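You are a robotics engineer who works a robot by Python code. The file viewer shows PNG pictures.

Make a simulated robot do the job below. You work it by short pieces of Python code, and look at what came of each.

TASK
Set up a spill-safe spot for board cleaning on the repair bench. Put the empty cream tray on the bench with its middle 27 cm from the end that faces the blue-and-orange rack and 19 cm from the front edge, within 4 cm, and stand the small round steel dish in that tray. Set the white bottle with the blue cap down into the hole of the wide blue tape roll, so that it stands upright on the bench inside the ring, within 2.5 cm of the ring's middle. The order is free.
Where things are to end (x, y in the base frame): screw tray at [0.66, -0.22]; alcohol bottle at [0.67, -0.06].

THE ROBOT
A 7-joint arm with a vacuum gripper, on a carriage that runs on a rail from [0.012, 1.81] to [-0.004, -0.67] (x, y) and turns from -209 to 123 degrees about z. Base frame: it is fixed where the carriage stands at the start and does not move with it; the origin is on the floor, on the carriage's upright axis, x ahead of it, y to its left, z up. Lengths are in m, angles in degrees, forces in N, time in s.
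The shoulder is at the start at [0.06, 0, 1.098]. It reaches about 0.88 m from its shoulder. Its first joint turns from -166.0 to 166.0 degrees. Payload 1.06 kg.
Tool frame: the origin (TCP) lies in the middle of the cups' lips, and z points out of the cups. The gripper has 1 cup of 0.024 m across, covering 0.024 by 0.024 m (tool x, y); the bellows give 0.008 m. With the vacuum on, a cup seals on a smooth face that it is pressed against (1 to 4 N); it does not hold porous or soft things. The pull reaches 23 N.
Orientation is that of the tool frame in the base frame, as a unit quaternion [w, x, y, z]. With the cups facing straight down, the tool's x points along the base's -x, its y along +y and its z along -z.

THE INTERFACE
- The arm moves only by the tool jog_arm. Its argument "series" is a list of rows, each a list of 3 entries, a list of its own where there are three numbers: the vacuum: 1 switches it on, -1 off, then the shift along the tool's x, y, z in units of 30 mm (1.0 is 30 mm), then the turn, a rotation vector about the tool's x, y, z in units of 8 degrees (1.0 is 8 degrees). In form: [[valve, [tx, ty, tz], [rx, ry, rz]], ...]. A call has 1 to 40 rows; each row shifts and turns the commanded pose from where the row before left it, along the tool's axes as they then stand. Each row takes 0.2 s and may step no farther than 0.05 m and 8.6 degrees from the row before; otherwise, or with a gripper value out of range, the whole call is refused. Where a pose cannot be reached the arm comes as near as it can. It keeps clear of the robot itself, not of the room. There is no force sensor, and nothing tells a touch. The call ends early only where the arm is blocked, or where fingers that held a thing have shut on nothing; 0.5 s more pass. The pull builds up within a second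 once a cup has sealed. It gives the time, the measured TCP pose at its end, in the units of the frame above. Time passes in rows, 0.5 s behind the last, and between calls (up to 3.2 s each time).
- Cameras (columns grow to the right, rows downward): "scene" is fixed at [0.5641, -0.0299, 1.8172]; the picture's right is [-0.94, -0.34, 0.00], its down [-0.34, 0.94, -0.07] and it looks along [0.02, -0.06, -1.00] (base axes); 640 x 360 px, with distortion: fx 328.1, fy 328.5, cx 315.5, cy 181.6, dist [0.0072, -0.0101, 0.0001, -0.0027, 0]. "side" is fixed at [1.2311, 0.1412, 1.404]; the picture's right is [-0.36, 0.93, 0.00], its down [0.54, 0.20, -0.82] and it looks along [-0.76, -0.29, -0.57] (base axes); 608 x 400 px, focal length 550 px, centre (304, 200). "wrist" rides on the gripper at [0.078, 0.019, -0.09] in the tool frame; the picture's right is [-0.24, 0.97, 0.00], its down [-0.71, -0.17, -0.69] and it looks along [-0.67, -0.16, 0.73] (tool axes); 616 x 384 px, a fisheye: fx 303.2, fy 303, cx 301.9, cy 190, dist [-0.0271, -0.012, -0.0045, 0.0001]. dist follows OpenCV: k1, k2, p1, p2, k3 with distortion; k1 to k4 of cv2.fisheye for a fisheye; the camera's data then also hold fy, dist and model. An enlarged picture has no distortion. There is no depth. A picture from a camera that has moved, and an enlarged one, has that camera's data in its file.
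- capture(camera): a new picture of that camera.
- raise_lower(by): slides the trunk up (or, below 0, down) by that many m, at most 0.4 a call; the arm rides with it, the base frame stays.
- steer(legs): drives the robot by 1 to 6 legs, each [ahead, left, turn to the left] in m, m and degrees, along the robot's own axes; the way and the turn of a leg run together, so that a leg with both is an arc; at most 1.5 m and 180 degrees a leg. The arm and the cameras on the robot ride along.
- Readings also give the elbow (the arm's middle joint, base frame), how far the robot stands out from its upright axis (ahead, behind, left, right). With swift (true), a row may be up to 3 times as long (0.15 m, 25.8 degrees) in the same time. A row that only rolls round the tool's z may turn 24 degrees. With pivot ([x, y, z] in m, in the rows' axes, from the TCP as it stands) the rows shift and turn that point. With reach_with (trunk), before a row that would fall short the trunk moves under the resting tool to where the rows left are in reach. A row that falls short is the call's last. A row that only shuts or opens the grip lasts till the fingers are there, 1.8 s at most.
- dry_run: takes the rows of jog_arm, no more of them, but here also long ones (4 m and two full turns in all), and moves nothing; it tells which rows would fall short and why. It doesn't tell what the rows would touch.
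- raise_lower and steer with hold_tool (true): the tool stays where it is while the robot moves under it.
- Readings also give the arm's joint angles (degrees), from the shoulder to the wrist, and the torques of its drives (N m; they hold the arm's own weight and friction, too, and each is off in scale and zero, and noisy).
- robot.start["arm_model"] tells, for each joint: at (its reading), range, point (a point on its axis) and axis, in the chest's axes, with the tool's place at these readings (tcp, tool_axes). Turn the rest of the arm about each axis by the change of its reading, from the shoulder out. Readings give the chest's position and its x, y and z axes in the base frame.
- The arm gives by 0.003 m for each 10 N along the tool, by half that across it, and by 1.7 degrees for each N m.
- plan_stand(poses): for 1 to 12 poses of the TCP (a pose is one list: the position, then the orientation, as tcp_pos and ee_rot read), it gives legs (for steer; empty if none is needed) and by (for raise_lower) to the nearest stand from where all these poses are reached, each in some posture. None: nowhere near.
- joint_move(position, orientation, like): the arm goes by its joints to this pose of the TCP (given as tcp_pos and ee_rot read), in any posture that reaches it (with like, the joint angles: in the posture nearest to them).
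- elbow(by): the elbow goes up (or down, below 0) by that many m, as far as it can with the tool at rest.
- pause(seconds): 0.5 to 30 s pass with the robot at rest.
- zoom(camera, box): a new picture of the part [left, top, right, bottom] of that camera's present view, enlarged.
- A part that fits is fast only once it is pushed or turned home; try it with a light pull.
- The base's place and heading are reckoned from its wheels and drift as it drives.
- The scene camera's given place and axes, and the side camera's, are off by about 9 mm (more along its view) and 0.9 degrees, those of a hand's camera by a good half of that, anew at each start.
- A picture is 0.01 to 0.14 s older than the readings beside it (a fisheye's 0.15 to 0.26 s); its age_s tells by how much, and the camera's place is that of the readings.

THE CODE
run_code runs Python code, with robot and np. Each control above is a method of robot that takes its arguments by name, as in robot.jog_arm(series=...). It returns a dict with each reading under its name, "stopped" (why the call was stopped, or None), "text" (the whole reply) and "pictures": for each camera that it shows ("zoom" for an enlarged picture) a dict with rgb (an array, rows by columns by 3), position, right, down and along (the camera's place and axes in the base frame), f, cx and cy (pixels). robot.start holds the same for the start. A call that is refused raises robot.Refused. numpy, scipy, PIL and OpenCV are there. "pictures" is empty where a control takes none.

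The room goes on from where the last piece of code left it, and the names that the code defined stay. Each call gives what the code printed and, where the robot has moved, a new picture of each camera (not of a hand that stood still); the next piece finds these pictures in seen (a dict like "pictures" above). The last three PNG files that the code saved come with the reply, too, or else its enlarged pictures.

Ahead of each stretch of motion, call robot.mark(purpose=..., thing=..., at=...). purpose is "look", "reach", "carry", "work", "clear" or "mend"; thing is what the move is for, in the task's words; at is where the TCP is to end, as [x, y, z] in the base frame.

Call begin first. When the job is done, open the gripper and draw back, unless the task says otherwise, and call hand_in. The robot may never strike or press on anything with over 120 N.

Request:
begin()

```text
The code runs in /workdir/runs/start0.
time: 0.0
tcp_pos: [0.3002, -0.3136, 1.022]
ee_rot: [0.0, 0.001, 1.0, 0.0]
joint angles: [27.9, 13.1, -27.0, 117.9, 7.6, 50.6, -59.2]
joint torques: [-0.01, -12.63, -0.7, -6.07, -0.05, 0.01, 0.0]
elbow: [0.1488, -0.0635, 1.4121]
trunk travel left (down, up): [-0.505, 0.085]
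robot x, y, heading: [-0.0014, -0.0011, 0.0]
stands out: [0.355, 0.223, 2.021, 0.881]
chest position: [-0.0011, -0.0005, 1.0975]
chest axes: [[1.0, 0.0, 0.0], [0.0, 1.0, 0.0], [0.0, 0.0, 1.0]]
at 0 s; pictures: scene, wrist, side
```

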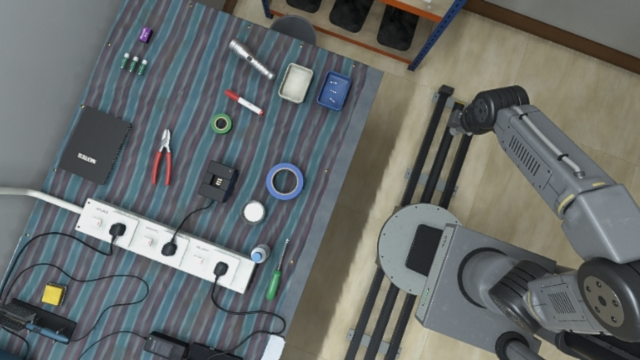

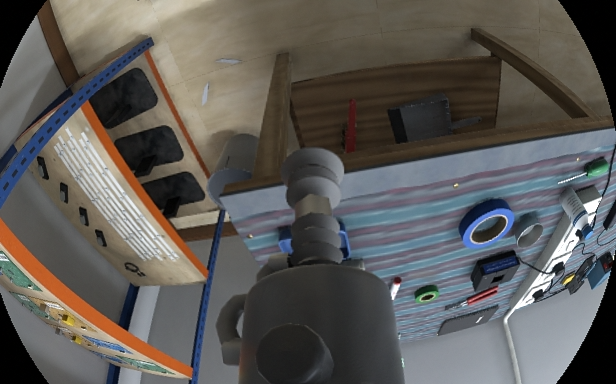

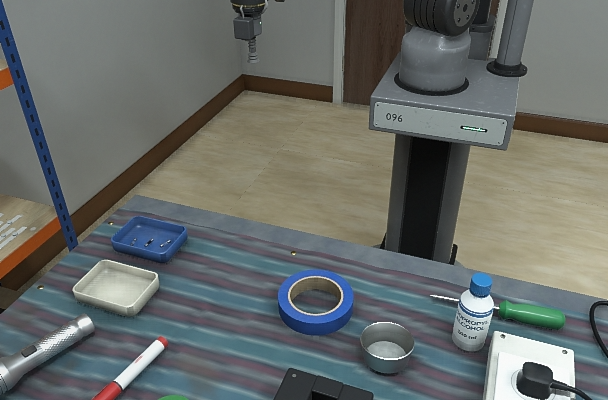

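```python
import json
print(robot.start.keys())
print(robot.start['arm_model'])
for k,p in robot.start['pictures'].items():
    print(k,{a:b for a,b in p.items() if a!='rgb'})
from PIL import Image
def Z(cam,box,name):
    r=robot.zoom(camera=cam,box=box)
    p=r['pictures']['zoom']
    Image.fromarray(p['rgb']).save(name+'.png')
    print(name,p['rgb'].shape,{a:b for a,b in p.items() if a!='rgb'})
    return p
z1=Z('scene',[220,150,330,280],'z1')
z2=Z('side',[260,250,520,400],'z2')
z3=Z('side',[40,190,220,330],'z3')
```

```text
dict_keys(['stopped', 'text', 'time', 'tcp_pos', 'ee_rot', 'joint angles', 'joint torques', 'elbow', 'trunk travel left (down, up)', 'robot x, y, heading', 'stands out', 'chest position', 'chest axes', 'pictures', 'arm_model'])
{'at': [27.93, 13.1, -26.99, 117.91, 7.65, 50.63, -59.19], 'range': [[-164.0, 164.0], [-84.0, 118.0], [-147.0, 147.0], [2.0, 147.0], [-164.0, 164.0], [-115.0, 115.0], [-172.0, 172.0]], 'point': [[0.06, 0.0, -0.1637], [0.06, 0.0, 0.0], [0.0799, -0.0106, 0.0968], [0.1469, -0.0651, 0.3153], [0.2071, -0.1564, 0.273], [0.3007, -0.3133, 0.1231], [0.3007, -0.3133, 0.0531]], 'axis': [[0.0, 0.0, -1.0], [0.4684, 0.8835, 0.0], [0.2003, -0.1062, 0.974], [0.808, 0.5802, -0.1029], [0.396, -0.6639, -0.6343], [0.8589, 0.5122, 0.0], [0.0, 0.0, -1.0]], 'slides': [False, False, False, False, False, False, False], 'tcp': [0.3006, -0.3133, -0.0749], 'tool_axes': [[-1.0, 0.0, 0.0], [0.0, 1.0, 0.0], [0.0, 0.0, -1.0]]}
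scene {'position': array([ 0.5641, -0.0299,  1.8172]), 'right': array([-0.9415, -0.337 ,  0.    ]), 'down': array([-0.3363,  0.9394, -0.0668]), 'along': array([ 0.0225, -0.0629, -0.9978]), 'f': 328.1, 'cx': 315.5, 'cy': 181.6, 'fy': 328.5, 'dist': array([ 0.0072, -0.0101,  0.0001, -0.0027,  0.    ]), 'model': 'radial', 'age_s': 0.035}
wrist {'position': array([ 0.2222, -0.2949,  1.1107]), 'right': array([2.352e-01, 9.719e-01, 4.000e-04]), 'down': array([ 0.7085, -0.1717,  0.6845]), 'along': array([ 0.6654, -0.1607, -0.7291]), 'f': 303.2, 'cx': 301.9, 'cy': 190.0, 'fy': 303.0, 'dist': array([-0.0271, -0.012 , -0.0045,  0.0001]), 'model': 'fisheye', 'age_s': 0.232}
side {'position': array([1.2311, 0.1412, 1.404 ]), 'right': array([-0.3568,  0.9342,  0.    ]), 'down': array([ 0.5367,  0.205 , -0.8185]), 'along': array([-0.7646, -0.292 , -0.5745]), 'f': 549.5, 'cx': 304.0, 'cy': 200.0, 'age_s': 0.049}
z1 (358, 640, 3) {'position': array([ 0.5641, -0.0299,  1.8172]), 'right': array([-0.9415, -0.337 ,  0.    ]), 'down': array([-0.3363,  0.9394, -0.0668]), 'along': array([ 0.0225, -0.0629, -0.9978]), 'f': 905.7, 'cx': 431.2, 'cy': 87.2, 'age_s': 0.035}
z2 (400, 608, 3) {'position': array([1.2311, 0.1412, 1.404 ]), 'right': array([-0.3568,  0.9342,  0.    ]), 'down': array([ 0.5367,  0.205 , -0.8185]), 'along': array([-0.7646, -0.292 , -0.5745]), 'f': 1285.0, 'cx': 102.9, 'cy': -67.7, 'age_s': 0.049}
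z3 (400, 608, 3) {'position': array([1.2311, 0.1412, 1.404 ]), 'right': array([-0.3568,  0.9342,  0.    ]), 'down': array([ 0.5367,  0.205 , -0.8185]), 'along': array([-0.7646, -0.292 , -0.5745]), 'f': 1570.0, 'cx': 801.1, 'cy': 28.6, 'age_s': 0.049}
at 0 s; pictures: z1.png, z2.png, z3.png
```

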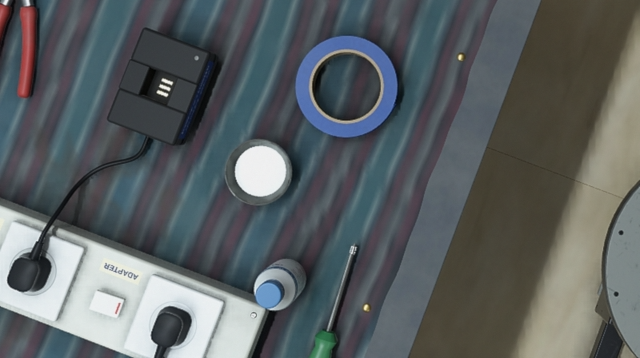

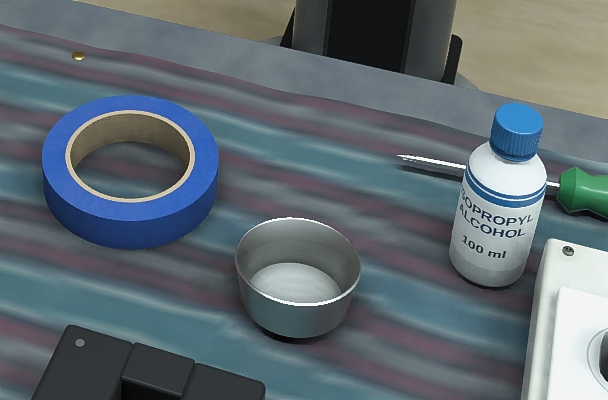

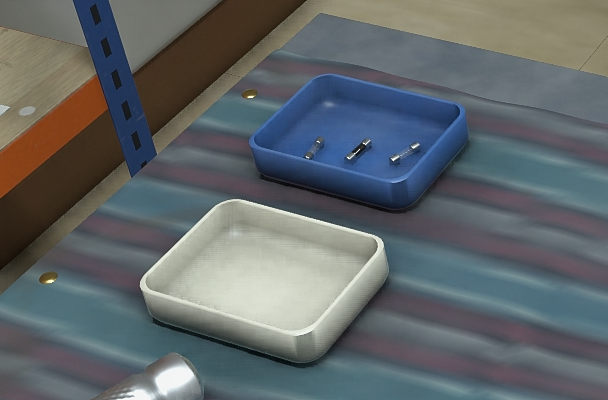

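```python
z4=Z('scene',[260,40,400,120],'z4')
z5=Z('scene',[230,155,325,210],'z5')
z6=Z('scene',[215,195,315,270],'z6')
```

```text
z4 (358, 640, 3) {'position': array([ 0.5641, -0.0299,  1.8172]), 'right': array([-0.9415, -0.337 ,  0.    ]), 'down': array([-0.3363,  0.9394, -0.0668]), 'along': array([ 0.0225, -0.0629, -0.9978]), 'f': 1469.0, 'cx': 254.2, 'cy': 633.4, 'age_s': 0.035}
z5 (358, 640, 3) {'position': array([ 0.5641, -0.0299,  1.8172]), 'right': array([-0.9415, -0.337 ,  0.    ]), 'down': array([-0.3363,  0.9394, -0.0668]), 'along': array([ 0.0225, -0.0629, -0.9978]), 'f': 2139.9, 'cx': 567.1, 'cy': 173.4, 'age_s': 0.035}
z6 (358, 640, 3) {'position': array([ 0.5641, -0.0299,  1.8172]), 'right': array([-0.9415, -0.337 ,  0.    ]), 'down': array([-0.3363,  0.9394, -0.0668]), 'along': array([ 0.0225, -0.0629, -0.9978]), 'f': 1570.4, 'cx': 560.8, 'cy': -63.9, 'age_s': 0.035}
at 0 s; pictures: z4.png, z5.png, z6.png
```

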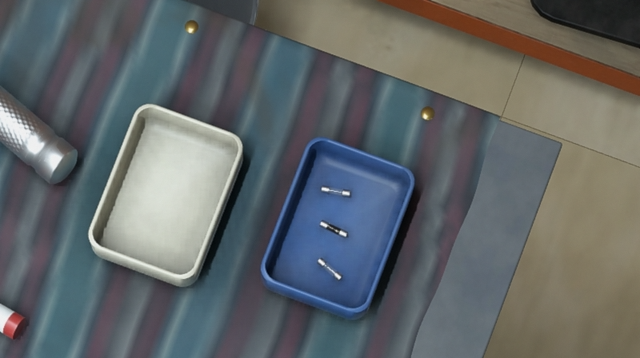

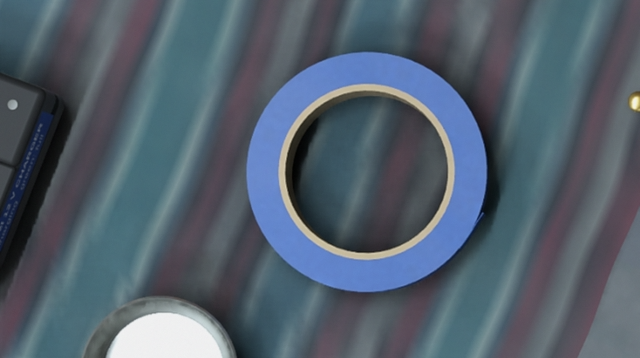

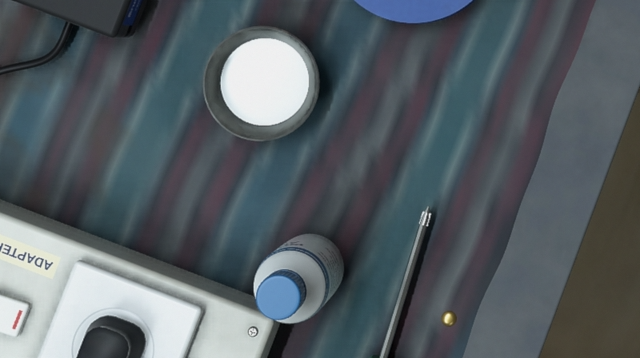

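```python
import cv2
def ray(p,u,v):
    fx=p['f']; fy=p.get('fy',fx)
    K=np.array([[fx,0,p['cx']],[0,fy,p['cy']],[0,0,1.]])
    m=p.get('model')
    pt=np.array([[[u,v]]],float)
    if m=='fisheye':
        x,y=cv2.fisheye.undistortPoints(pt,K,np.array(p['dist'],float))[0,0]
    elif m=='radial':
        x,y=cv2.undistortPoints(pt,K,np.array(p['dist'],float))[0,0]
    else:
        x,y=(u-p['cx'])/fx,(v-p['cy'])/fy
    d=x*np.array(p['right'])+y*np.array(p['down'])+np.array(p['along'])
    return np.array(p['position'],float),d/np.linalg.norm(d)
def tri(*rs):
    A=np.zeros((3,3));b=np.zeros(3)
    for o,d in rs:
        M=np.eye(3)-np.outer(d,d);A+=M;b+=M@o
    X=np.linalg.solve(A,b)
    return X,[float(np.linalg.norm(np.cross(X-o,d))) for o,d in rs]
def onz(r,z):
    o,d=r;return o+d*(z-o[2])/d[2]
np.set_printoptions(precision=4,suppress=True)
print('pin1',tri(ray(z4,427,114),ray(z3,250,94)))
print('pin2',tri(ray(z4,191.5,27),ray(z3,48.5,278)))
print('pin3',tri(ray(z1,460.5,57.5),ray(z2,79,56)))
print('corner',tri(ray(z4,561.5,143),ray(z3,321,13.5)))
print('tape top',tri(ray(z5,367,172),ray(z2,130,156)))
print('dish rim',tri(ray(z6,261.5,83.5),ray(z2,298,261)))
print('cap top',tri(ray(z6,278,297.5),ray(z2,519,116)))
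print('screw',tri(ray(z6,252.5,331.5),ray(z2,568,251)))
print('tray rim',tri(ray(z4,166,192),ray(z3,263,265)))
z7=Z('side',[200,0,310,72],'z7')
z8=Z('wrist',[440,160,616,290],'z8')
z9=Z('wrist',[210,130,400,300],'z9')
```

```text
pin1 (array([ 0.5957, -0.4915,  0.7771]), [0.002498672179355733, 0.0024986721793556848])
pin2 (array([ 0.7783, -0.4945,  0.7756]), [0.003959038139240606, 0.003959038139240416])
pin3 (array([ 0.5663, -0.1349,  0.7885]), [0.0032297984957280063, 0.0032297984957281325])
corner (array([ 0.4967, -0.5057,  0.7741]), [0.002155770796398245, 0.002155770796398162])
tape top (array([ 0.6741, -0.0577,  0.8146]), [0.004503979964397149, 0.00450397996439724])
dish rim (array([0.731 , 0.0639, 0.8272]), [0.005598658077989094, 0.00559865807798909])
cap top (array([0.6657, 0.1649, 0.916 ]), [0.00443514591585855, 0.004435145915858487])
screw (array([0.6818, 0.2062, 0.8408]), [0.005242336994603694, 0.0052423369946036314])
tray rim (array([ 0.7488, -0.363 ,  0.8041]), [0.003828075707647093, 0.003828075707647305])
z7 (400, 608, 3) {'position': array([1.2311, 0.1412, 1.404 ]), 'right': array([-0.3568,  0.9342,  0.    ]), 'down': array([ 0.5367,  0.205 , -0.8185]), 'along': array([-0.7646, -0.292 , -0.5745]), 'f': 3037.2, 'cx': 574.8, 'cy': 1105.5, 'age_s': 0.049}
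z8 (616, 616, 3) {'position': array([ 0.2222, -0.2949,  1.1107]), 'right': array([0.2352, 0.9719, 0.0004]), 'down': array([ 0.7085, -0.1717,  0.6845]), 'along': array([ 0.6654, -0.1607, -0.7291]), 'f': 263.9, 'cx': 49.9, 'cy': 49.9, 'age_s': 0.232}
z9 (616, 616, 3) {'position': array([ 0.2222, -0.2949,  1.1107]), 'right': array([0.2352, 0.9719, 0.0004]), 'down': array([ 0.7085, -0.1717,  0.6845]), 'along': array([ 0.6654, -0.1607, -0.7291]), 'f': 898.5, 'cx': 297.0, 'cy': 222.9, 'age_s': 0.232}
at 0 s; pictures: z7.png, z8.png, z9.png
```

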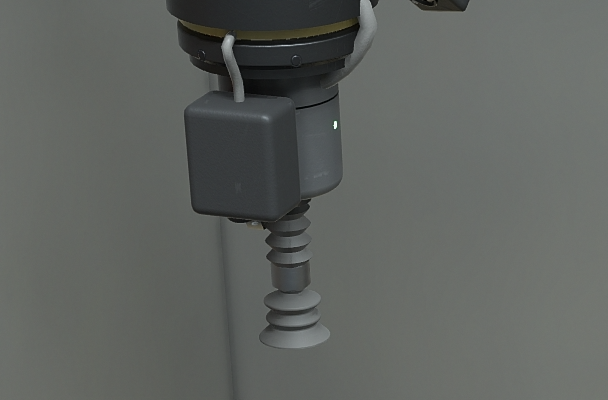

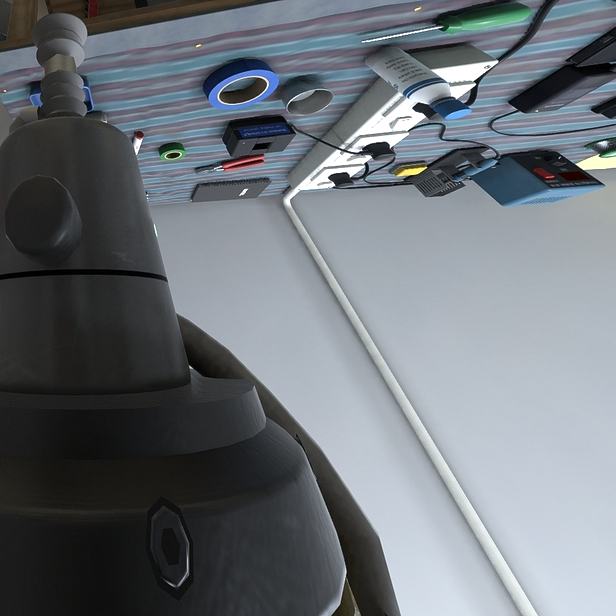

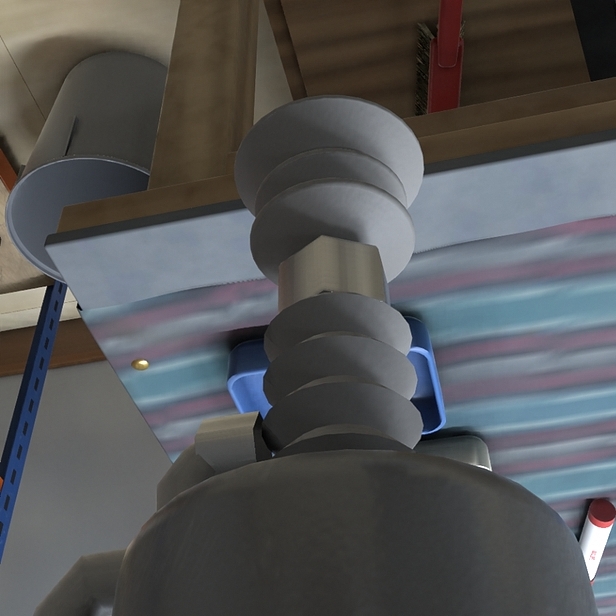

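```python
from scipy.spatial.transform import Rotation as Rot
from scipy.optimize import least_squares
AM=robot.start['arm_model']
def fk(q,full=False):
    R=np.eye(3);t=np.zeros(3);pts=[]
    for i in range(7):
        a=np.array(AM['axis'][i]);a=a/np.linalg.norm(a);p=np.array(AM['point'][i])
        pts.append(R@p+t)
        Ri=Rot.from_rotvec(a*np.radians(q[i]-AM['at'][i])).as_matrix()
        t=R@(p-Ri@p)+t;R=R@Ri
    P=R@np.array(AM['tcp'])+t;A=R@np.array(AM['tool_axes']).T
    return (P,A,pts) if full else (P,A)
for e in [2,5,10,15,20,25,30,40,50,60]:
    q=list(AM['at']);q[3]=e
    P,A,pts=fk(q,True);print(e,np.linalg.norm(pts[5]-pts[1]))
dn=[0,0,1,0]
def PS(ps):
    try:
        r=robot.plan_stand(poses=[list(p)+dn for p in ps]);print(ps,r['text'])
    except Exception as ex: print(ex)
PS([[0.749,-0.363,0.78]])
PS([[0.735,-0.363,0.78]])
PS([[0.725,-0.363,0.78],[0.725,-0.363,0.85],[0.64,-0.22,0.78]])
PS([[0.731,0.064,0.785],[0.731,0.064,0.87]])
PS([[0.666,0.165,0.91],[0.666,0.165,0.97],[0.67,-0.06,0.91],[0.67,-0.06,0.97]])
for uv in [(561.5,143),(478,357)]: print(onz(ray(z4,*uv),0.78))
for uv in [(540,0),(397,357)]: print(onz(ray(z1,*uv),0.78))
for uv in [(500,119),(190,2)]: print(onz(ray(z4,*uv),0.78))
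def proj(p,X):
    d=np.array(X)-p['position'];c=np.array([d@p['right'],d@p['down'],d@p['along']])
    return np.array([p['cx']+p['f']*c[0]/c[2],p['cy']+p.get('fy',p['f'])*c[1]/c[2]])
print(proj(z7,robot.start['tcp_pos']),proj(z9,robot.start['tcp_pos']))
```

```text
2 0.6802056395631968
5 0.6815997578305001
10 0.68288546574024
15 0.6828719853021596
20 0.6815593422199089
25 0.6789500393749126
30 0.6750490521505392
40 0.6634042282712007
50 0.6467136562100295
60 0.6251046136623263
[[0.749, -0.363, 0.78]] legs: None
by: None
[[0.735, -0.363, 0.78]] legs: None
by: None
[[0.725, -0.363, 0.78], [0.725, -0.363, 0.85], [0.64, -0.22, 0.78]] legs: None
by: None
[[0.731, 0.064, 0.785], [0.731, 0.064, 0.87]] legs: None
by: None
[[0.666, 0.165, 0.91], [0.666, 0.165, 0.97], [0.67, -0.06, 0.91], [0.67, -0.06, 0.97]] legs: []
by: 0.0
[ 0.498  -0.5052  0.78  ]
[ 0.5034 -0.3362  0.78  ]
[ 0.5032 -0.2327  0.78  ]
[0.5212 0.2042 0.78  ]
[ 0.5457 -0.507   0.78  ]
[ 0.7869 -0.5136  0.78  ]
[310.1106 305.7402] [298.0188 206.0585]
at 0 s; pictures: scene, wrist, side
```

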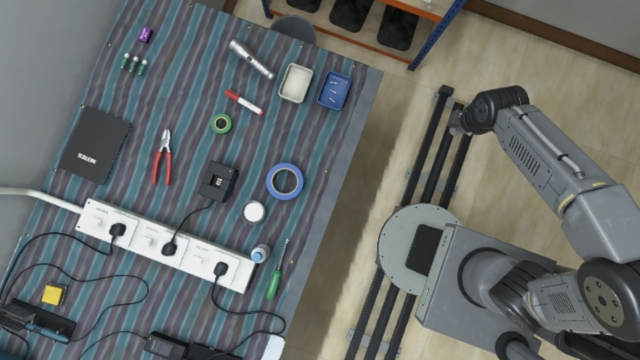

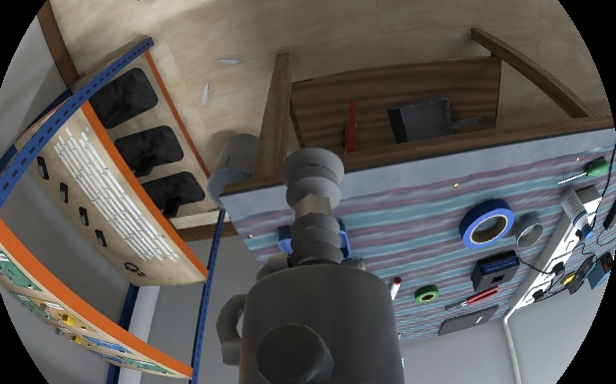

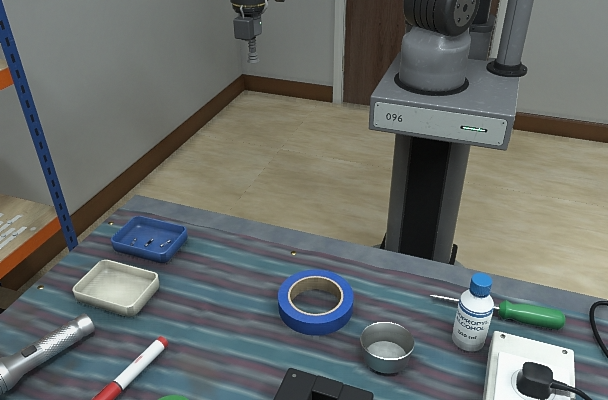

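```python
def projm(p,X):
    d=np.atleast_2d(X)-p['position'];c=np.stack([d@p['right'],d@p['down'],d@p['along']],-1)
    fx=p['f'];fy=p.get('fy',fx);m=p.get('model')
    if m=='fisheye':
        r=np.hypot(c[:,0],c[:,1]);th=np.arctan2(r,c[:,2]);k=p['dist']
        td=th*(1+k[0]*th**2+k[1]*th**4+k[2]*th**6+k[3]*th**8);x=c[:,0]/r*td;y=c[:,1]/r*td
    else:
        x=c[:,0]/c[:,2];y=c[:,1]/c[:,2]
        if m=='radial':
            k1,k2,p1,p2,k3=p['dist'];r2=x*x+y*y;g=1+k1*r2+k2*r2**2+k3*r2**3
            x,y=x*g+2*p1*x*y+p2*(r2+2*x*x),y*g+p1*(r2+2*y*y)+2*p2*x*y
    o=np.stack([p['cx']+fx*x,p['cy']+fy*y],-1)
    return o[0] if np.ndim(X)==1 else o
SZ={'scene':(640,360),'side':(608,400),'wrist':(616,384)}
def ZX(cam,X,k=6,pics=None):
    p=(pics or seen)[cam];u,v=projm(p,np.array(X,float));W,H=SZ[cam]
    w,h=W/k/2,H/k/2
    if cam=='wrist':
        w=h=min(W/k/2,u,v,W-u,H-v)
    else:
        u=np.clip(u,w,W-w);v=np.clip(v,h,H-h)
    r=robot.zoom(camera=cam,box=[int(round(u-w)),int(round(v-h)),int(round(u+w)),int(round(v+h))])
    z=r['pictures']['zoom'];z['cam']=cam
    return z
from PIL import ImageDraw
def crop(z,uv,half=40,s=4,label=''):
    u0,v0=int(round(uv[0]))-half,int(round(uv[1]))-half
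    im=Image.fromarray(z['rgb']).crop((u0,v0,u0+2*half,v0+2*half)).resize((2*half*s,2*half*s),Image.BICUBIC)
    d=ImageDraw.Draw(im);d.text((2,2),f'{label} o=({u0},{v0}) s={s}',fill=(255,255,0))
    return im
def mont(ims,n,name):
    w,h=ims[0].size;M=Image.new('RGB',(w*n,h*((len(ims)+n-1)//n)))
    for i,im in enumerate(ims):M.paste(im,((i%n)*w,(i//n)*h))
    M.save(name)
P0={'pin1':[0.5957,-0.4915,0.7771],'pin2':[0.7783,-0.4945,0.7756],'pin3':[0.5663,-0.1349,0.7885],'corner':[0.4967,-0.5057,0.7741],
 'pin4':list(onz(ray(z6,449,319),0.79)),'tape':[0.6741,-0.0577,0.8146],'dish':[0.731,0.0639,0.8272],'cap':[0.6657,0.1649,0.916],'screw':[0.6818,0.2062,0.8408],'tray':[0.7488,-0.363,0.8041]}
S0=dict(robot.start['pictures'])
ZZ={}
for n,X in P0.items():
    for cam in ['scene','side','wrist']:
        if cam=='wrist' and n in('pin2','tray','screw'):continue
        ZZ[n,cam]=ZX(cam,X,6,S0)
for cam in ['scene','side','wrist']:
    ims=[]
    for n,X in P0.items():
        if (n,cam) in ZZ:
            z=ZZ[n,cam];print(n,cam,z['f'],projm(z,np.array(X)))
            ims.append(crop(z,projm(z,np.array(X)),80,2,n))
    mont(ims,4,f'm_{cam}.png')
```

```text
pin1 scene 1958.6 [319.714  180.9162]
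pin2 scene 1958.6 [320.0053 180.113 ]
pin3 scene 1958.6 [319.8583 178.2734]
corner scene 1955.9 [319.4967 177.398 ]
pin4 scene 1961.4 [319.9242 177.5081]
tape scene 1961.4 [320.6924 178.4467]
dish scene 1964.1 [319.3953 180.9164]
cap scene 1961.4 [321.2153 178.7467]
screw scene 1961.4 [318.358  180.3603]
tray scene 1958.6 [318.864  179.4236]
pin1 side 3280.6 [305.5244 200.6345]
pin2 side 3280.6 [226.4577 201.7095]
pin3 side 3275.4 [303.4541 201.2083]
corner side 3275.4 [303.421  199.8373]
pin4 side 3275.4 [303.7396 199.3508]
tape side 3280.6 [304.8487 199.0497]
dish side 3280.6 [302.6618 198.1946]
cap side 3280.6 [302.8732 200.0327]
screw side 3307.9 [305.0751 200.7495]
tray side 3275.4 [304.8003 198.4117]
pin1 wrist 1655.4 [326.4569 293.2171]
pin3 wrist 1303.6 [269.3415 308.5359]
corner wrist 1597.0 [331.2494 305.9504]
pin4 wrist 273.6 [395.9923 551.466 ]
tape wrist 1020.9 [243.7263 276.9908]
dish wrist 713.9 [217.4101 262.7737]
cap wrist 302.3 [426.4413  52.6038]
at 0 s; pictures: m_scene.png, m_side.png, m_wrist.png
```

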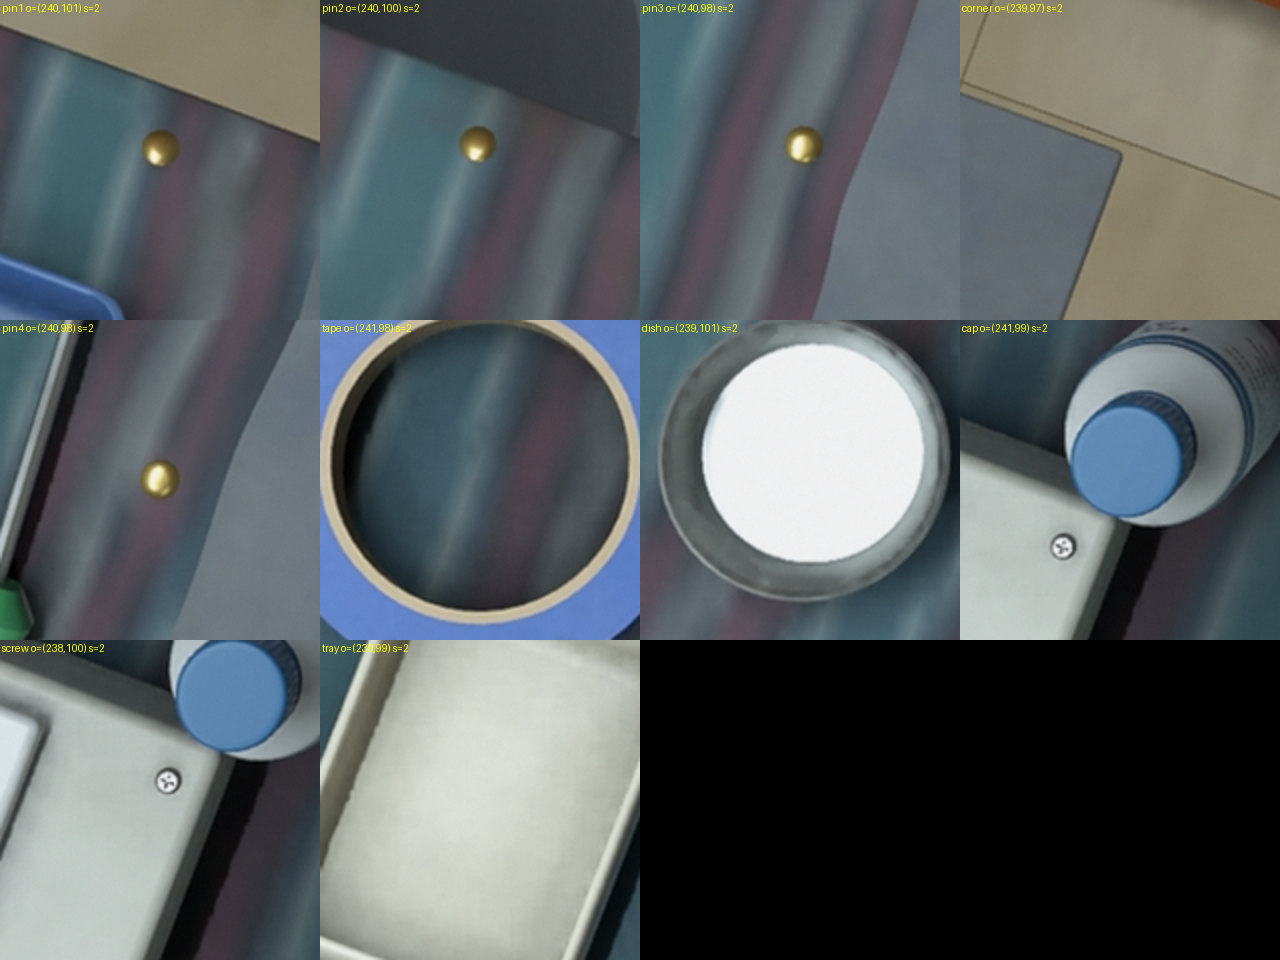

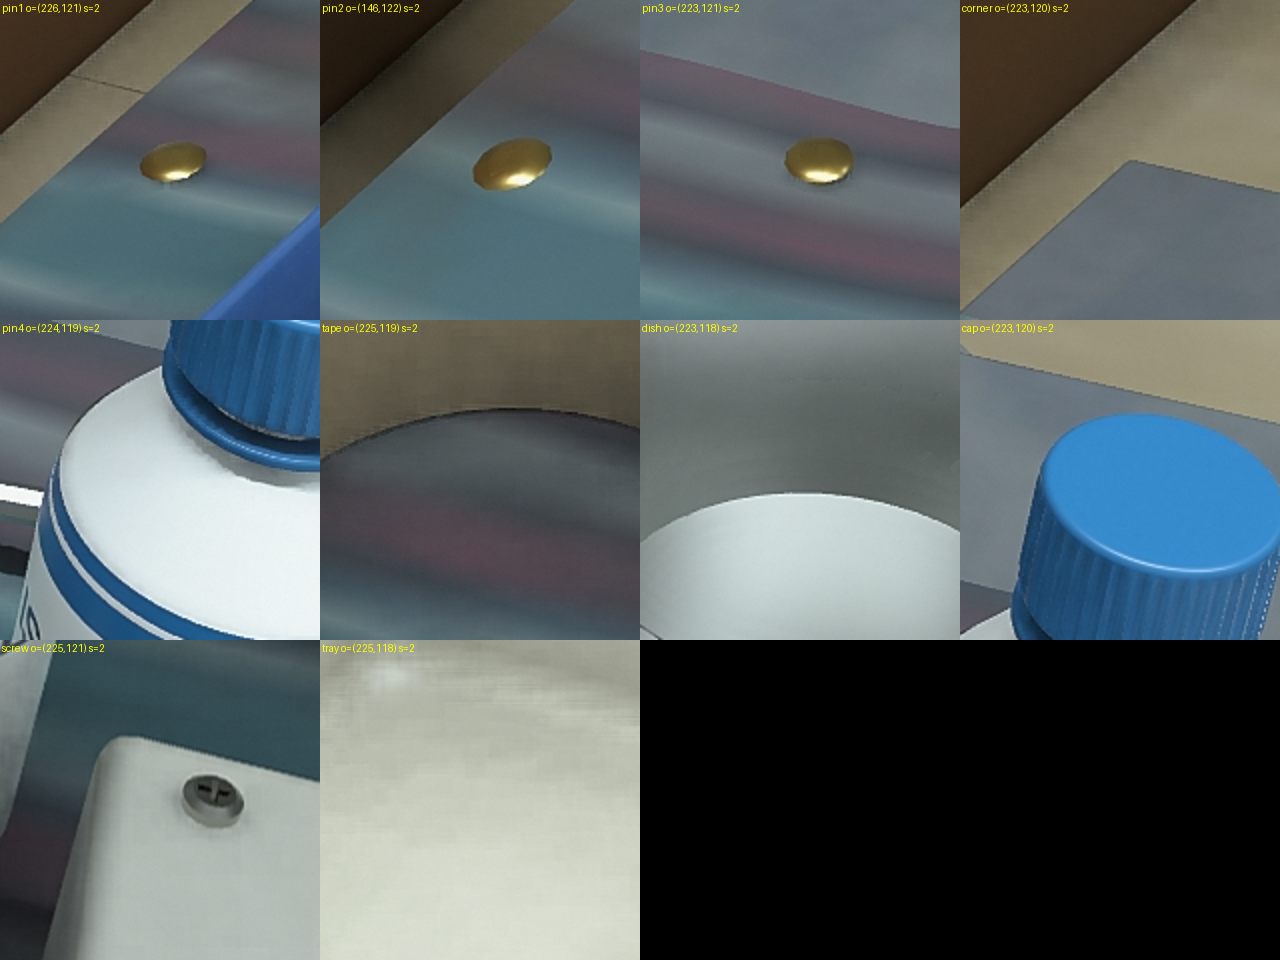

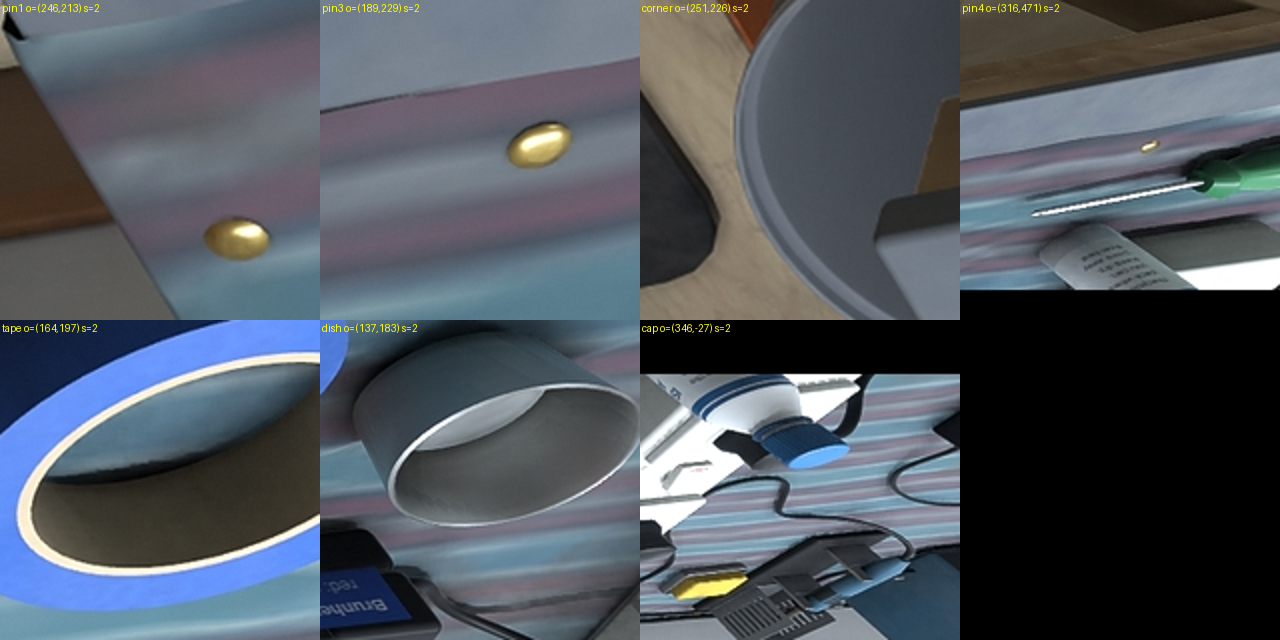

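```python
def meta(z,cam=None):
    m={k:v for k,v in z.items() if k!='rgb'}
    if cam:m['cam']=cam
    return m
OBS=[]  # name, pic, uv, sigma(px)
def add(n,z,uv,s=1.0,cam=None):OBS.append((n,meta(z,cam),np.array(uv,float),s))
for n,uv in dict(pin1=(320.25,175),pin2=(319,172),pin3=(322,170.25),corner=(321,173.5),pin4=(320,177.5),tape=(321.5,169),dish=(321.5,169),cap=(324.5,169.25),screw=(322,170.5)).items():add(n,ZZ[n,'scene'],uv,1)
for n,uv in dict(pin1=(312.5,202),pin2=(242.25,204.25),pin3=(312.5,201.5),corner=(307.5,199.5),cap=(324,207),screw=(331.5,197.5)).items():add(n,ZZ[n,'side'],uv,1.5)
add('tape',z2,(130.5,155),1.5,'side');add('dish',z2,(298,260.5),1.5,'side')
for n,uv in dict(pin1=(364.75,332.5),pin3=(298.5,301.5),corner=(367.5,345),pin4=(411,544.25),dish=(234.5,250.5),cap=(435.5,41.25)).items():add(n,ZZ[n,'wrist'],uv,1.5 if n not in('pin4','cap') else .7)
KNOWN={'tcp0':np.array(robot.start['tcp_pos'])}
add('tcp0',z7,(295,335),3,'side');add('tcp0',z9,(329.5,172),4,'wrist')
CAMS=['scene','side','wrist']
CORR={c:np.zeros(6) for c in CAMS}
def fix(p,cam=None,corr=None):
    cam=cam or p['cam'];c=(corr or CORR)[cam]
    B=np.stack([p['right'],p['down'],p['along']],1)
    B2=B@Rot.from_rotvec(c[3:]).as_matrix()
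    q=dict(p);q['position']=p['position']+B@c[:3];q['right'],q['down'],q['along']=B2.T
    return q
PTS={k:np.array(v,float) for k,v in P0.items()}
def BA(verbose=True):
    global CORR,PTS,ZB
    names=sorted({o[0] for o in OBS if o[0] not in KNOWN})
    x0=np.concatenate([CORR[c] for c in CAMS]+[PTS[n] for n in names]+[[0.78]])
    def un(x):return {c:x[6*i:6*i+6] for i,c in enumerate(CAMS)},{n:x[18+3*i:21+3*i] for i,n in enumerate(names)},x[-1]
    def res(x):
        C,P,zb=un(x);r=[]
        for n,p,uv,s in OBS:
            X=KNOWN[n] if n in KNOWN else P[n]
            r+=list((projm(fix(p,corr=C),X)-uv)/s)
        for c in CAMS:
            k=.58 if c=='wrist' else 1
            r+=list(C[c][:3]/(np.array([.005,.005,.008])*k))+list(C[c][3:]/np.radians(.55*k))
        for n in names:
            if n.startswith('pin'):r.append((P[n][2]-zb-.001)/.0004)
            if n.startswith('corner'):r.append((P[n][2]-zb)/.001)
        return np.array(r)
    s=least_squares(res,x0,x_scale=.001)
    C,P,ZB=un(s.x);CORR=C;PTS.update(P)
    sd=np.sqrt(np.diag(np.linalg.inv(s.jac.T@s.jac)))
    if verbose:
        print('cost',2*s.cost,'zb',ZB,sd[-1])
        for c in CAMS:print(c,C[c][:3],np.degrees(C[c][3:]))
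        for i,n in enumerate(names):print(n,P[n],sd[18+3*i:21+3*i])
        for i,o in enumerate(OBS):
            if np.abs(s.fun[2*i:2*i+2]).max()>1.5:print('  res',o[0],o[1]['cam'],s.fun[2*i:2*i+2])
BA()
print('tray rim',tri(ray(fix(z4,'scene'),166,192),ray(fix(z3,'side'),263,265)))
for uv in [(561.5,143),(478,357)]: print(onz(ray(fix(z4,'scene'),*uv),ZB))
for uv in [(540,0),(397,357)]: print(onz(ray(fix(z1,'scene'),*uv),ZB))
for uv in [(500,119),(190,2)]: print(onz(ray(fix(z4,'scene'),*uv),ZB))
```

```text
cost 14.61795029199138 zb 0.7960478038680978 0.001761218390040506
scene [ 0.0007  0.0032 -0.0024] [-0.1956  0.0853 -0.8294]
side [-0.001  -0.0003  0.002 ] [0.4668 0.1391 0.7503]
wrist [-0.0042  0.0045  0.001 ] [0.0692 0.0715 0.3237]
cap [0.6586 0.1678 0.9133] [0.0028 0.0029 0.0018]
corner [ 0.4992 -0.4946  0.7951] [0.0019 0.0017 0.0017]
dish [0.7253 0.0657 0.8298] [0.0029 0.0026 0.0021]
pin1 [ 0.5971 -0.4805  0.7972] [0.0022 0.0018 0.0018]
pin2 [ 0.7773 -0.4808  0.797 ] [0.003  0.0022 0.0018]
pin3 [ 0.5628 -0.1332  0.7971] [0.002  0.0015 0.0018]
pin4 [0.5636 0.1672 0.797 ] [0.0026 0.003  0.0018]
screw [0.6737 0.209  0.8393] [0.003  0.0032 0.0021]
tape [ 0.6699 -0.0553  0.8218] [0.0025 0.002  0.0023]
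tray rim (array([ 0.7475, -0.3539,  0.8205]), [0.0004543518980032784, 0.00045435189800363676])
[ 0.5003 -0.494   0.796 ]
[ 0.5032 -0.3275  0.796 ]
[ 0.5015 -0.2255  0.796 ]
[0.513  0.2059 0.796 ]
[ 0.5473 -0.4951  0.796 ]
[ 0.785  -0.4978  0.796 ]
at 0 s; pictures: none, as the robot has not moved
```

```python
def q2R(q):return Rot.from_quat([q[1],q[2],q[3],q[0]])
def R2q(R):
    x,y,z,w=R.as_quat();return [w,x,y,z]
RD=q2R([0,0,1,0])
def ori(yaw=0,lean=0,az=0):
    # yaw about base z; lean: cup points outward along azimuth az
    ax=np.array([np.sin(np.radians(az)),-np.cos(np.radians(az)),0])
    return Rot.from_rotvec(ax*np.radians(lean))*Rot.from_euler('z',yaw,degrees=True)*RD
print(ori(0,5).apply([0,0,1]))
def rows_from(p0,R0,poses,valve):
    rows=[];p=np.array(p0,float);R=R0
    for i,(pn,Rn) in enumerate(poses):
        t=R.inv().apply(np.array(pn)-p)/.03;r=np.degrees((R.inv()*Rn).as_rotvec())/8
        v=valve[i] if hasattr(valve,'__len__') else valve
        rows.append([int(v),[float(a) for a in t],[float(a) for a in r]]);p=np.array(pn,float);R=Rn
    return rows
ST=robot.start
p0=np.array(ST['tcp_pos']);R0=q2R(ST['ee_rot'])
for x in [0.70,0.71,0.72,0.725,0.73,0.735,0.74]:
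    r=robot.dry_run(series=rows_from(p0,R0,[([0.55,0,0.95],RD),([x,0,0.90],RD)],-1));print(x,r['text'])
def PS(ps,R=RD):
    r=robot.plan_stand(poses=[list(p)+R2q(R) for p in ps]);print(ps,r['text'].replace('\n',' '))
for x in [0.70,0.71,0.715,0.72,0.725]:PS([[x,-0.354,0.80]])
for l in [2,4,6,8,10]:
    print(l,end=' ');PS([[0.735,-0.354,0.80]],ori(0,l))
```

```text
[ 0.0872  0.     -0.9962]
0.7 every row is in reach
0.71 every row is in reach
0.72 every row is in reach
0.725 every row is in reach
0.73 every row is in reach
0.735 every row is in reach
0.74 every row is in reach
[[0.7, -0.354, 0.8]] legs: [[-0.002, -0.3063, 0.0]] by: -0.1
[[0.71, -0.354, 0.8]] legs: None by: None
[[0.715, -0.354, 0.8]] legs: None by: None
[[0.72, -0.354, 0.8]] legs: None by: None
[[0.725, -0.354, 0.8]] legs: None by: None
2 [[0.735, -0.354, 0.8]] legs: None by: None
4 [[0.735, -0.354, 0.8]] legs: None by: None
6 [[0.735, -0.354, 0.8]] legs: None by: None
8 [[0.735, -0.354, 0.8]] legs: None by: None
10 [[0.735, -0.354, 0.8]] legs: [[-0.002, -0.3063, 0.0]] by: -0.1
at 0 s; pictures: scene, wrist, side
```

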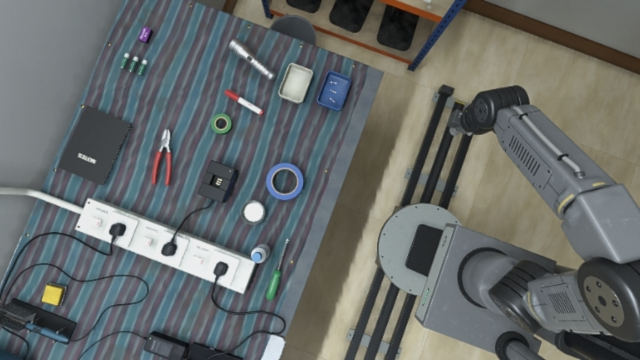

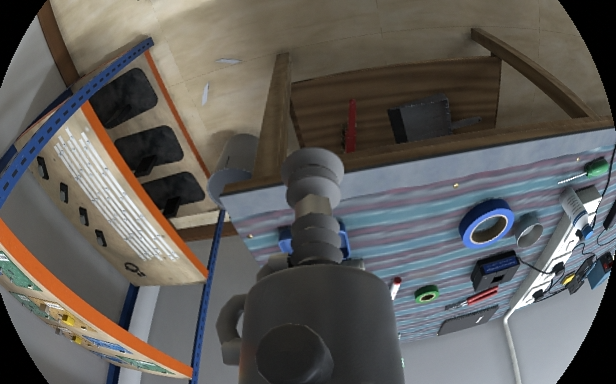

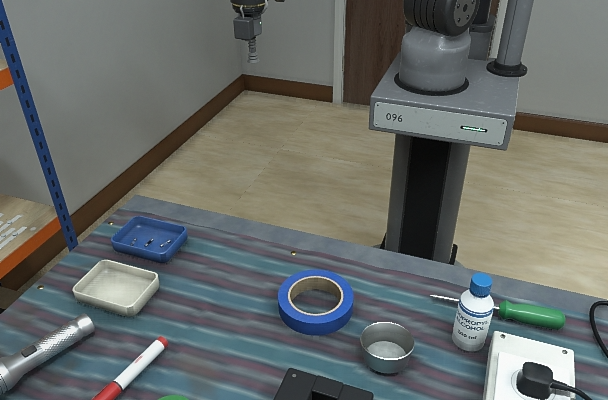

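```python
from scipy.spatial.transform import Slerp
from scipy.interpolate import BSpline
def curve(ctrl,n=400):
    c=np.array(ctrl,float);k=min(2,len(c)-1)
    t=np.r_[[0]*k,np.linspace(0,1,len(c)-k+1),[1]*k]
    return BSpline(t,c,k)(np.linspace(0,1,n))
def path(ctrl,Ra,Rb,vmax=.04,nmin=2):
    P=curve(ctrl);s=np.r_[0,np.cumsum(np.linalg.norm(np.diff(P,axis=0),axis=1))];L=s[-1]
    ang=np.degrees((Ra.inv()*Rb).magnitude())
    n=max(nmin,int(np.ceil(L*np.pi/2/vmax)),int(np.ceil(ang*np.pi/2/7)))
    u=(1-np.cos(np.pi*np.arange(1,n+1)/n))/2
    sl=Slerp([0,1],Rot.concatenate([Ra,Rb]))
    return [(np.array([np.interp(a*L,s,P[:,j]) for j in range(3)]),sl(min(1,a))) for a in u]
CMD=[p0.copy(),R0]
def show(r):
    global ST
    ST=r
    for k in ['stopped','time','tcp_pos','ee_rot','joint angles','joint torques','robot x, y, heading','chest position']:print(k,r.get(k))
def go(ctrl,Rb=None,valve=-1,vmax=.04,nmin=2,dry=False,tail=0,**kw):
    Rb=CMD[1] if Rb is None else Rb
    ps=path([CMD[0]]+list(ctrl),CMD[1],Rb,vmax,nmin);ps+=[ps[-1]]*tail
    rows=rows_from(CMD[0],CMD[1],ps,valve)
    t=robot.dry_run(series=rows)['text']
    if dry or 'every row is in reach' not in t:
        print('DRY',len(rows),t);return None
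    r=robot.jog_arm(series=rows,**kw);show(r)
    CMD[0]=ps[-1][0].copy();CMD[1]=Rb
    print('cmd',CMD[0],'err',np.array(r['tcp_pos'])-CMD[0],np.degrees((q2R(r['ee_rot'])*Rb.inv()).as_rotvec()))
    return r
def sync():
    CMD[0]=np.array(ST['tcp_pos']);CMD[1]=q2R(ST['ee_rot'])
robot.mark(purpose='reach',thing='cream tray',at=[0.736,-0.354,0.797])
r=go([[0.53,-0.335,0.985]],RD,vmax=.045)
print(r['text'])
```

```text
stopped None
time 2.3
tcp_pos [0.5298, -0.3342, 0.9864]
ee_rot [0.0, 0.001, 1.0, 0.0]
joint angles [23.7, 44.3, -18.7, 75.0, 14.6, 63.0, -44.0]
joint torques [-0.81, -22.44, -1.22, -6.72, 0.03, 0.12, 0.03]
robot x, y, heading [-0.0014, -0.0011, 0.0]
chest position [-0.0012, -0.0005, 1.0975]
cmd [ 0.53  -0.335  0.985] err [-0.0002  0.0008  0.0014] [ 0.      0.     -0.1146]
time: 2.3
tcp_pos: [0.5298, -0.3342, 0.9864]
ee_rot: [0.0, 0.001, 1.0, 0.0]
joint angles: [23.7, 44.3, -18.7, 75.0, 14.6, 63.0, -44.0]
joint torques: [-0.81, -22.44, -1.22, -6.72, 0.03, 0.12, 0.03]
elbow: [0.2908, -0.1147, 1.3116]
joints allow a turn about the tool's z of: [240.0, -160.0]
trunk travel left (down, up): [-0.505, 0.085]
robot x, y, heading: [-0.0014, -0.0011, 0.0]
stands out: [0.586, 0.223, 2.021, 0.881]
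chest position: [-0.0012, -0.0005, 1.0975]
chest axes: [[1.0, 0.0, 0.0001], [0.0, 1.0, 0.0], [-0.0001, 0.0, 1.0]]
at 2 s; pictures: scene, wrist, side
```

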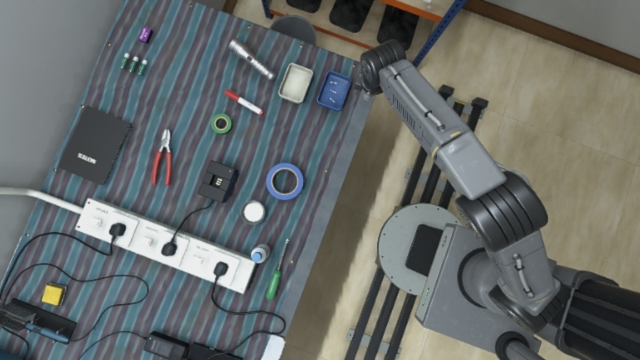

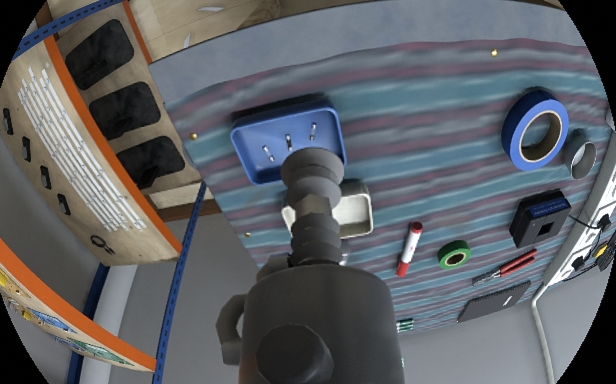

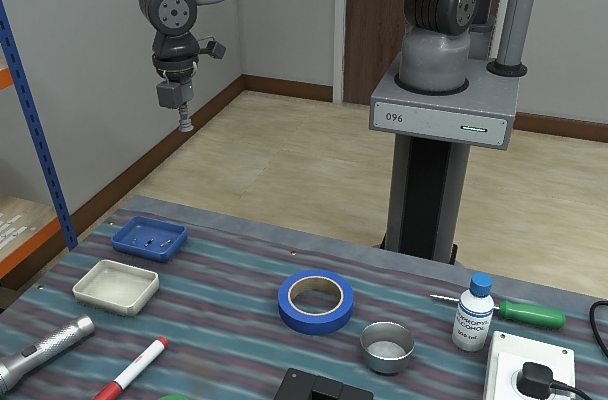

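```python
def look(items,half=60,s=3,name='m.png',n=4):
    out={};ims=[]
    for nm,cam in items:
        X=KNOWN[nm] if nm in KNOWN else PTS[nm]
        z=ZX(cam,X,6,{cam:fix(seen[cam],cam)});uv=projm(fix(z),X);out[nm,cam]=z
        im=crop(z,uv,half,s,nm+' '+cam);d=ImageDraw.Draw(im)
        o=np.round(uv)-half;c=(uv-o)*s;z['o']=o;z['s']=s;z['tile']=np.array([len(ims)%n,len(ims)//n])*2*half*s
        d.line([c[0]-5,c[1],c[0]+5,c[1]],fill=(255,0,0));d.line([c[0],c[1]-5,c[0],c[1]+5],fill=(255,0,0))
        if nm.startswith('tcp'):
            a=np.linspace(0,2*np.pi,36,endpoint=False)
            for w in projm(fix(z),X+.012*np.c_[np.cos(a),np.sin(a),0*a]):
                w=(w-o)*s;d.ellipse([w[0]-1,w[1]-1,w[0]+1,w[1]+1],fill=(255,0,0))
        print(nm,cam,'f',z['f'],'pred in montage',c+z['tile'])
        ims.append(im)
    mont(ims,n,name);return out
def addm(L,nm,cam,xy,sg=1.):
    z=L[nm,cam];add(nm,z,z['o']+(np.array(xy)-z['tile'])/z['s'],sg)
KNOWN['tcp1']=np.array(ST['tcp_pos'])
L=look([('pin1','wrist'),('pin2','wrist'),('pin3','wrist'),('corner','wrist'),('tcp1','side'),('tcp1','scene')],n=3)
zt_w=ZX('wrist',PTS['tape'],6,{'wrist':fix(seen['wrist'],'wrist')});Image.fromarray(zt_w['rgb']).save('a.png')
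zc_w=ZX('wrist',KNOWN['tcp1'],6,{'wrist':fix(seen['wrist'],'wrist')})
def circ(c,r,n=72):
    a=np.linspace(0,2*np.pi,n,endpoint=False);return np.array(c)+r*np.c_[np.cos(a),np.sin(a),0*a]
def over(z,sets,name,s=2,cam=None):
    im=Image.fromarray(z['rgb']);im=im.resize((im.width*s,im.height*s),Image.BICUBIC);d=ImageDraw.Draw(im)
    for P,col in zip(sets,[(255,0,0),(0,255,0),(255,255,0),(255,0,255),(0,255,255)]*3):
        for w in projm(fix(z,cam),np.atleast_2d(P))*s:d.ellipse([w[0]-1,w[1]-1,w[0]+1,w[1]+1],fill=col)
    if name:im.save(name)
    return im
over(zc_w,[circ(KNOWN['tcp1'],.012)],'b.png')
```

```text
pin1 wrist f 1437.7 pred in montage [180.6139 178.5583]
pin2 wrist f 1665.6 pred in montage [541.307  178.7398]
pin3 wrist f 668.2 pred in montage [900.491  179.0109]
corner wrist f 949.4 pred in montage [180.8142 539.9776]
tcp1 side f 3280.6 pred in montage [539.2684 541.4546]
tcp1 scene f 1958.6 pred in montage [901.1353 538.81  ]
at 2 s; pictures: m.png, a.png, b.png
```

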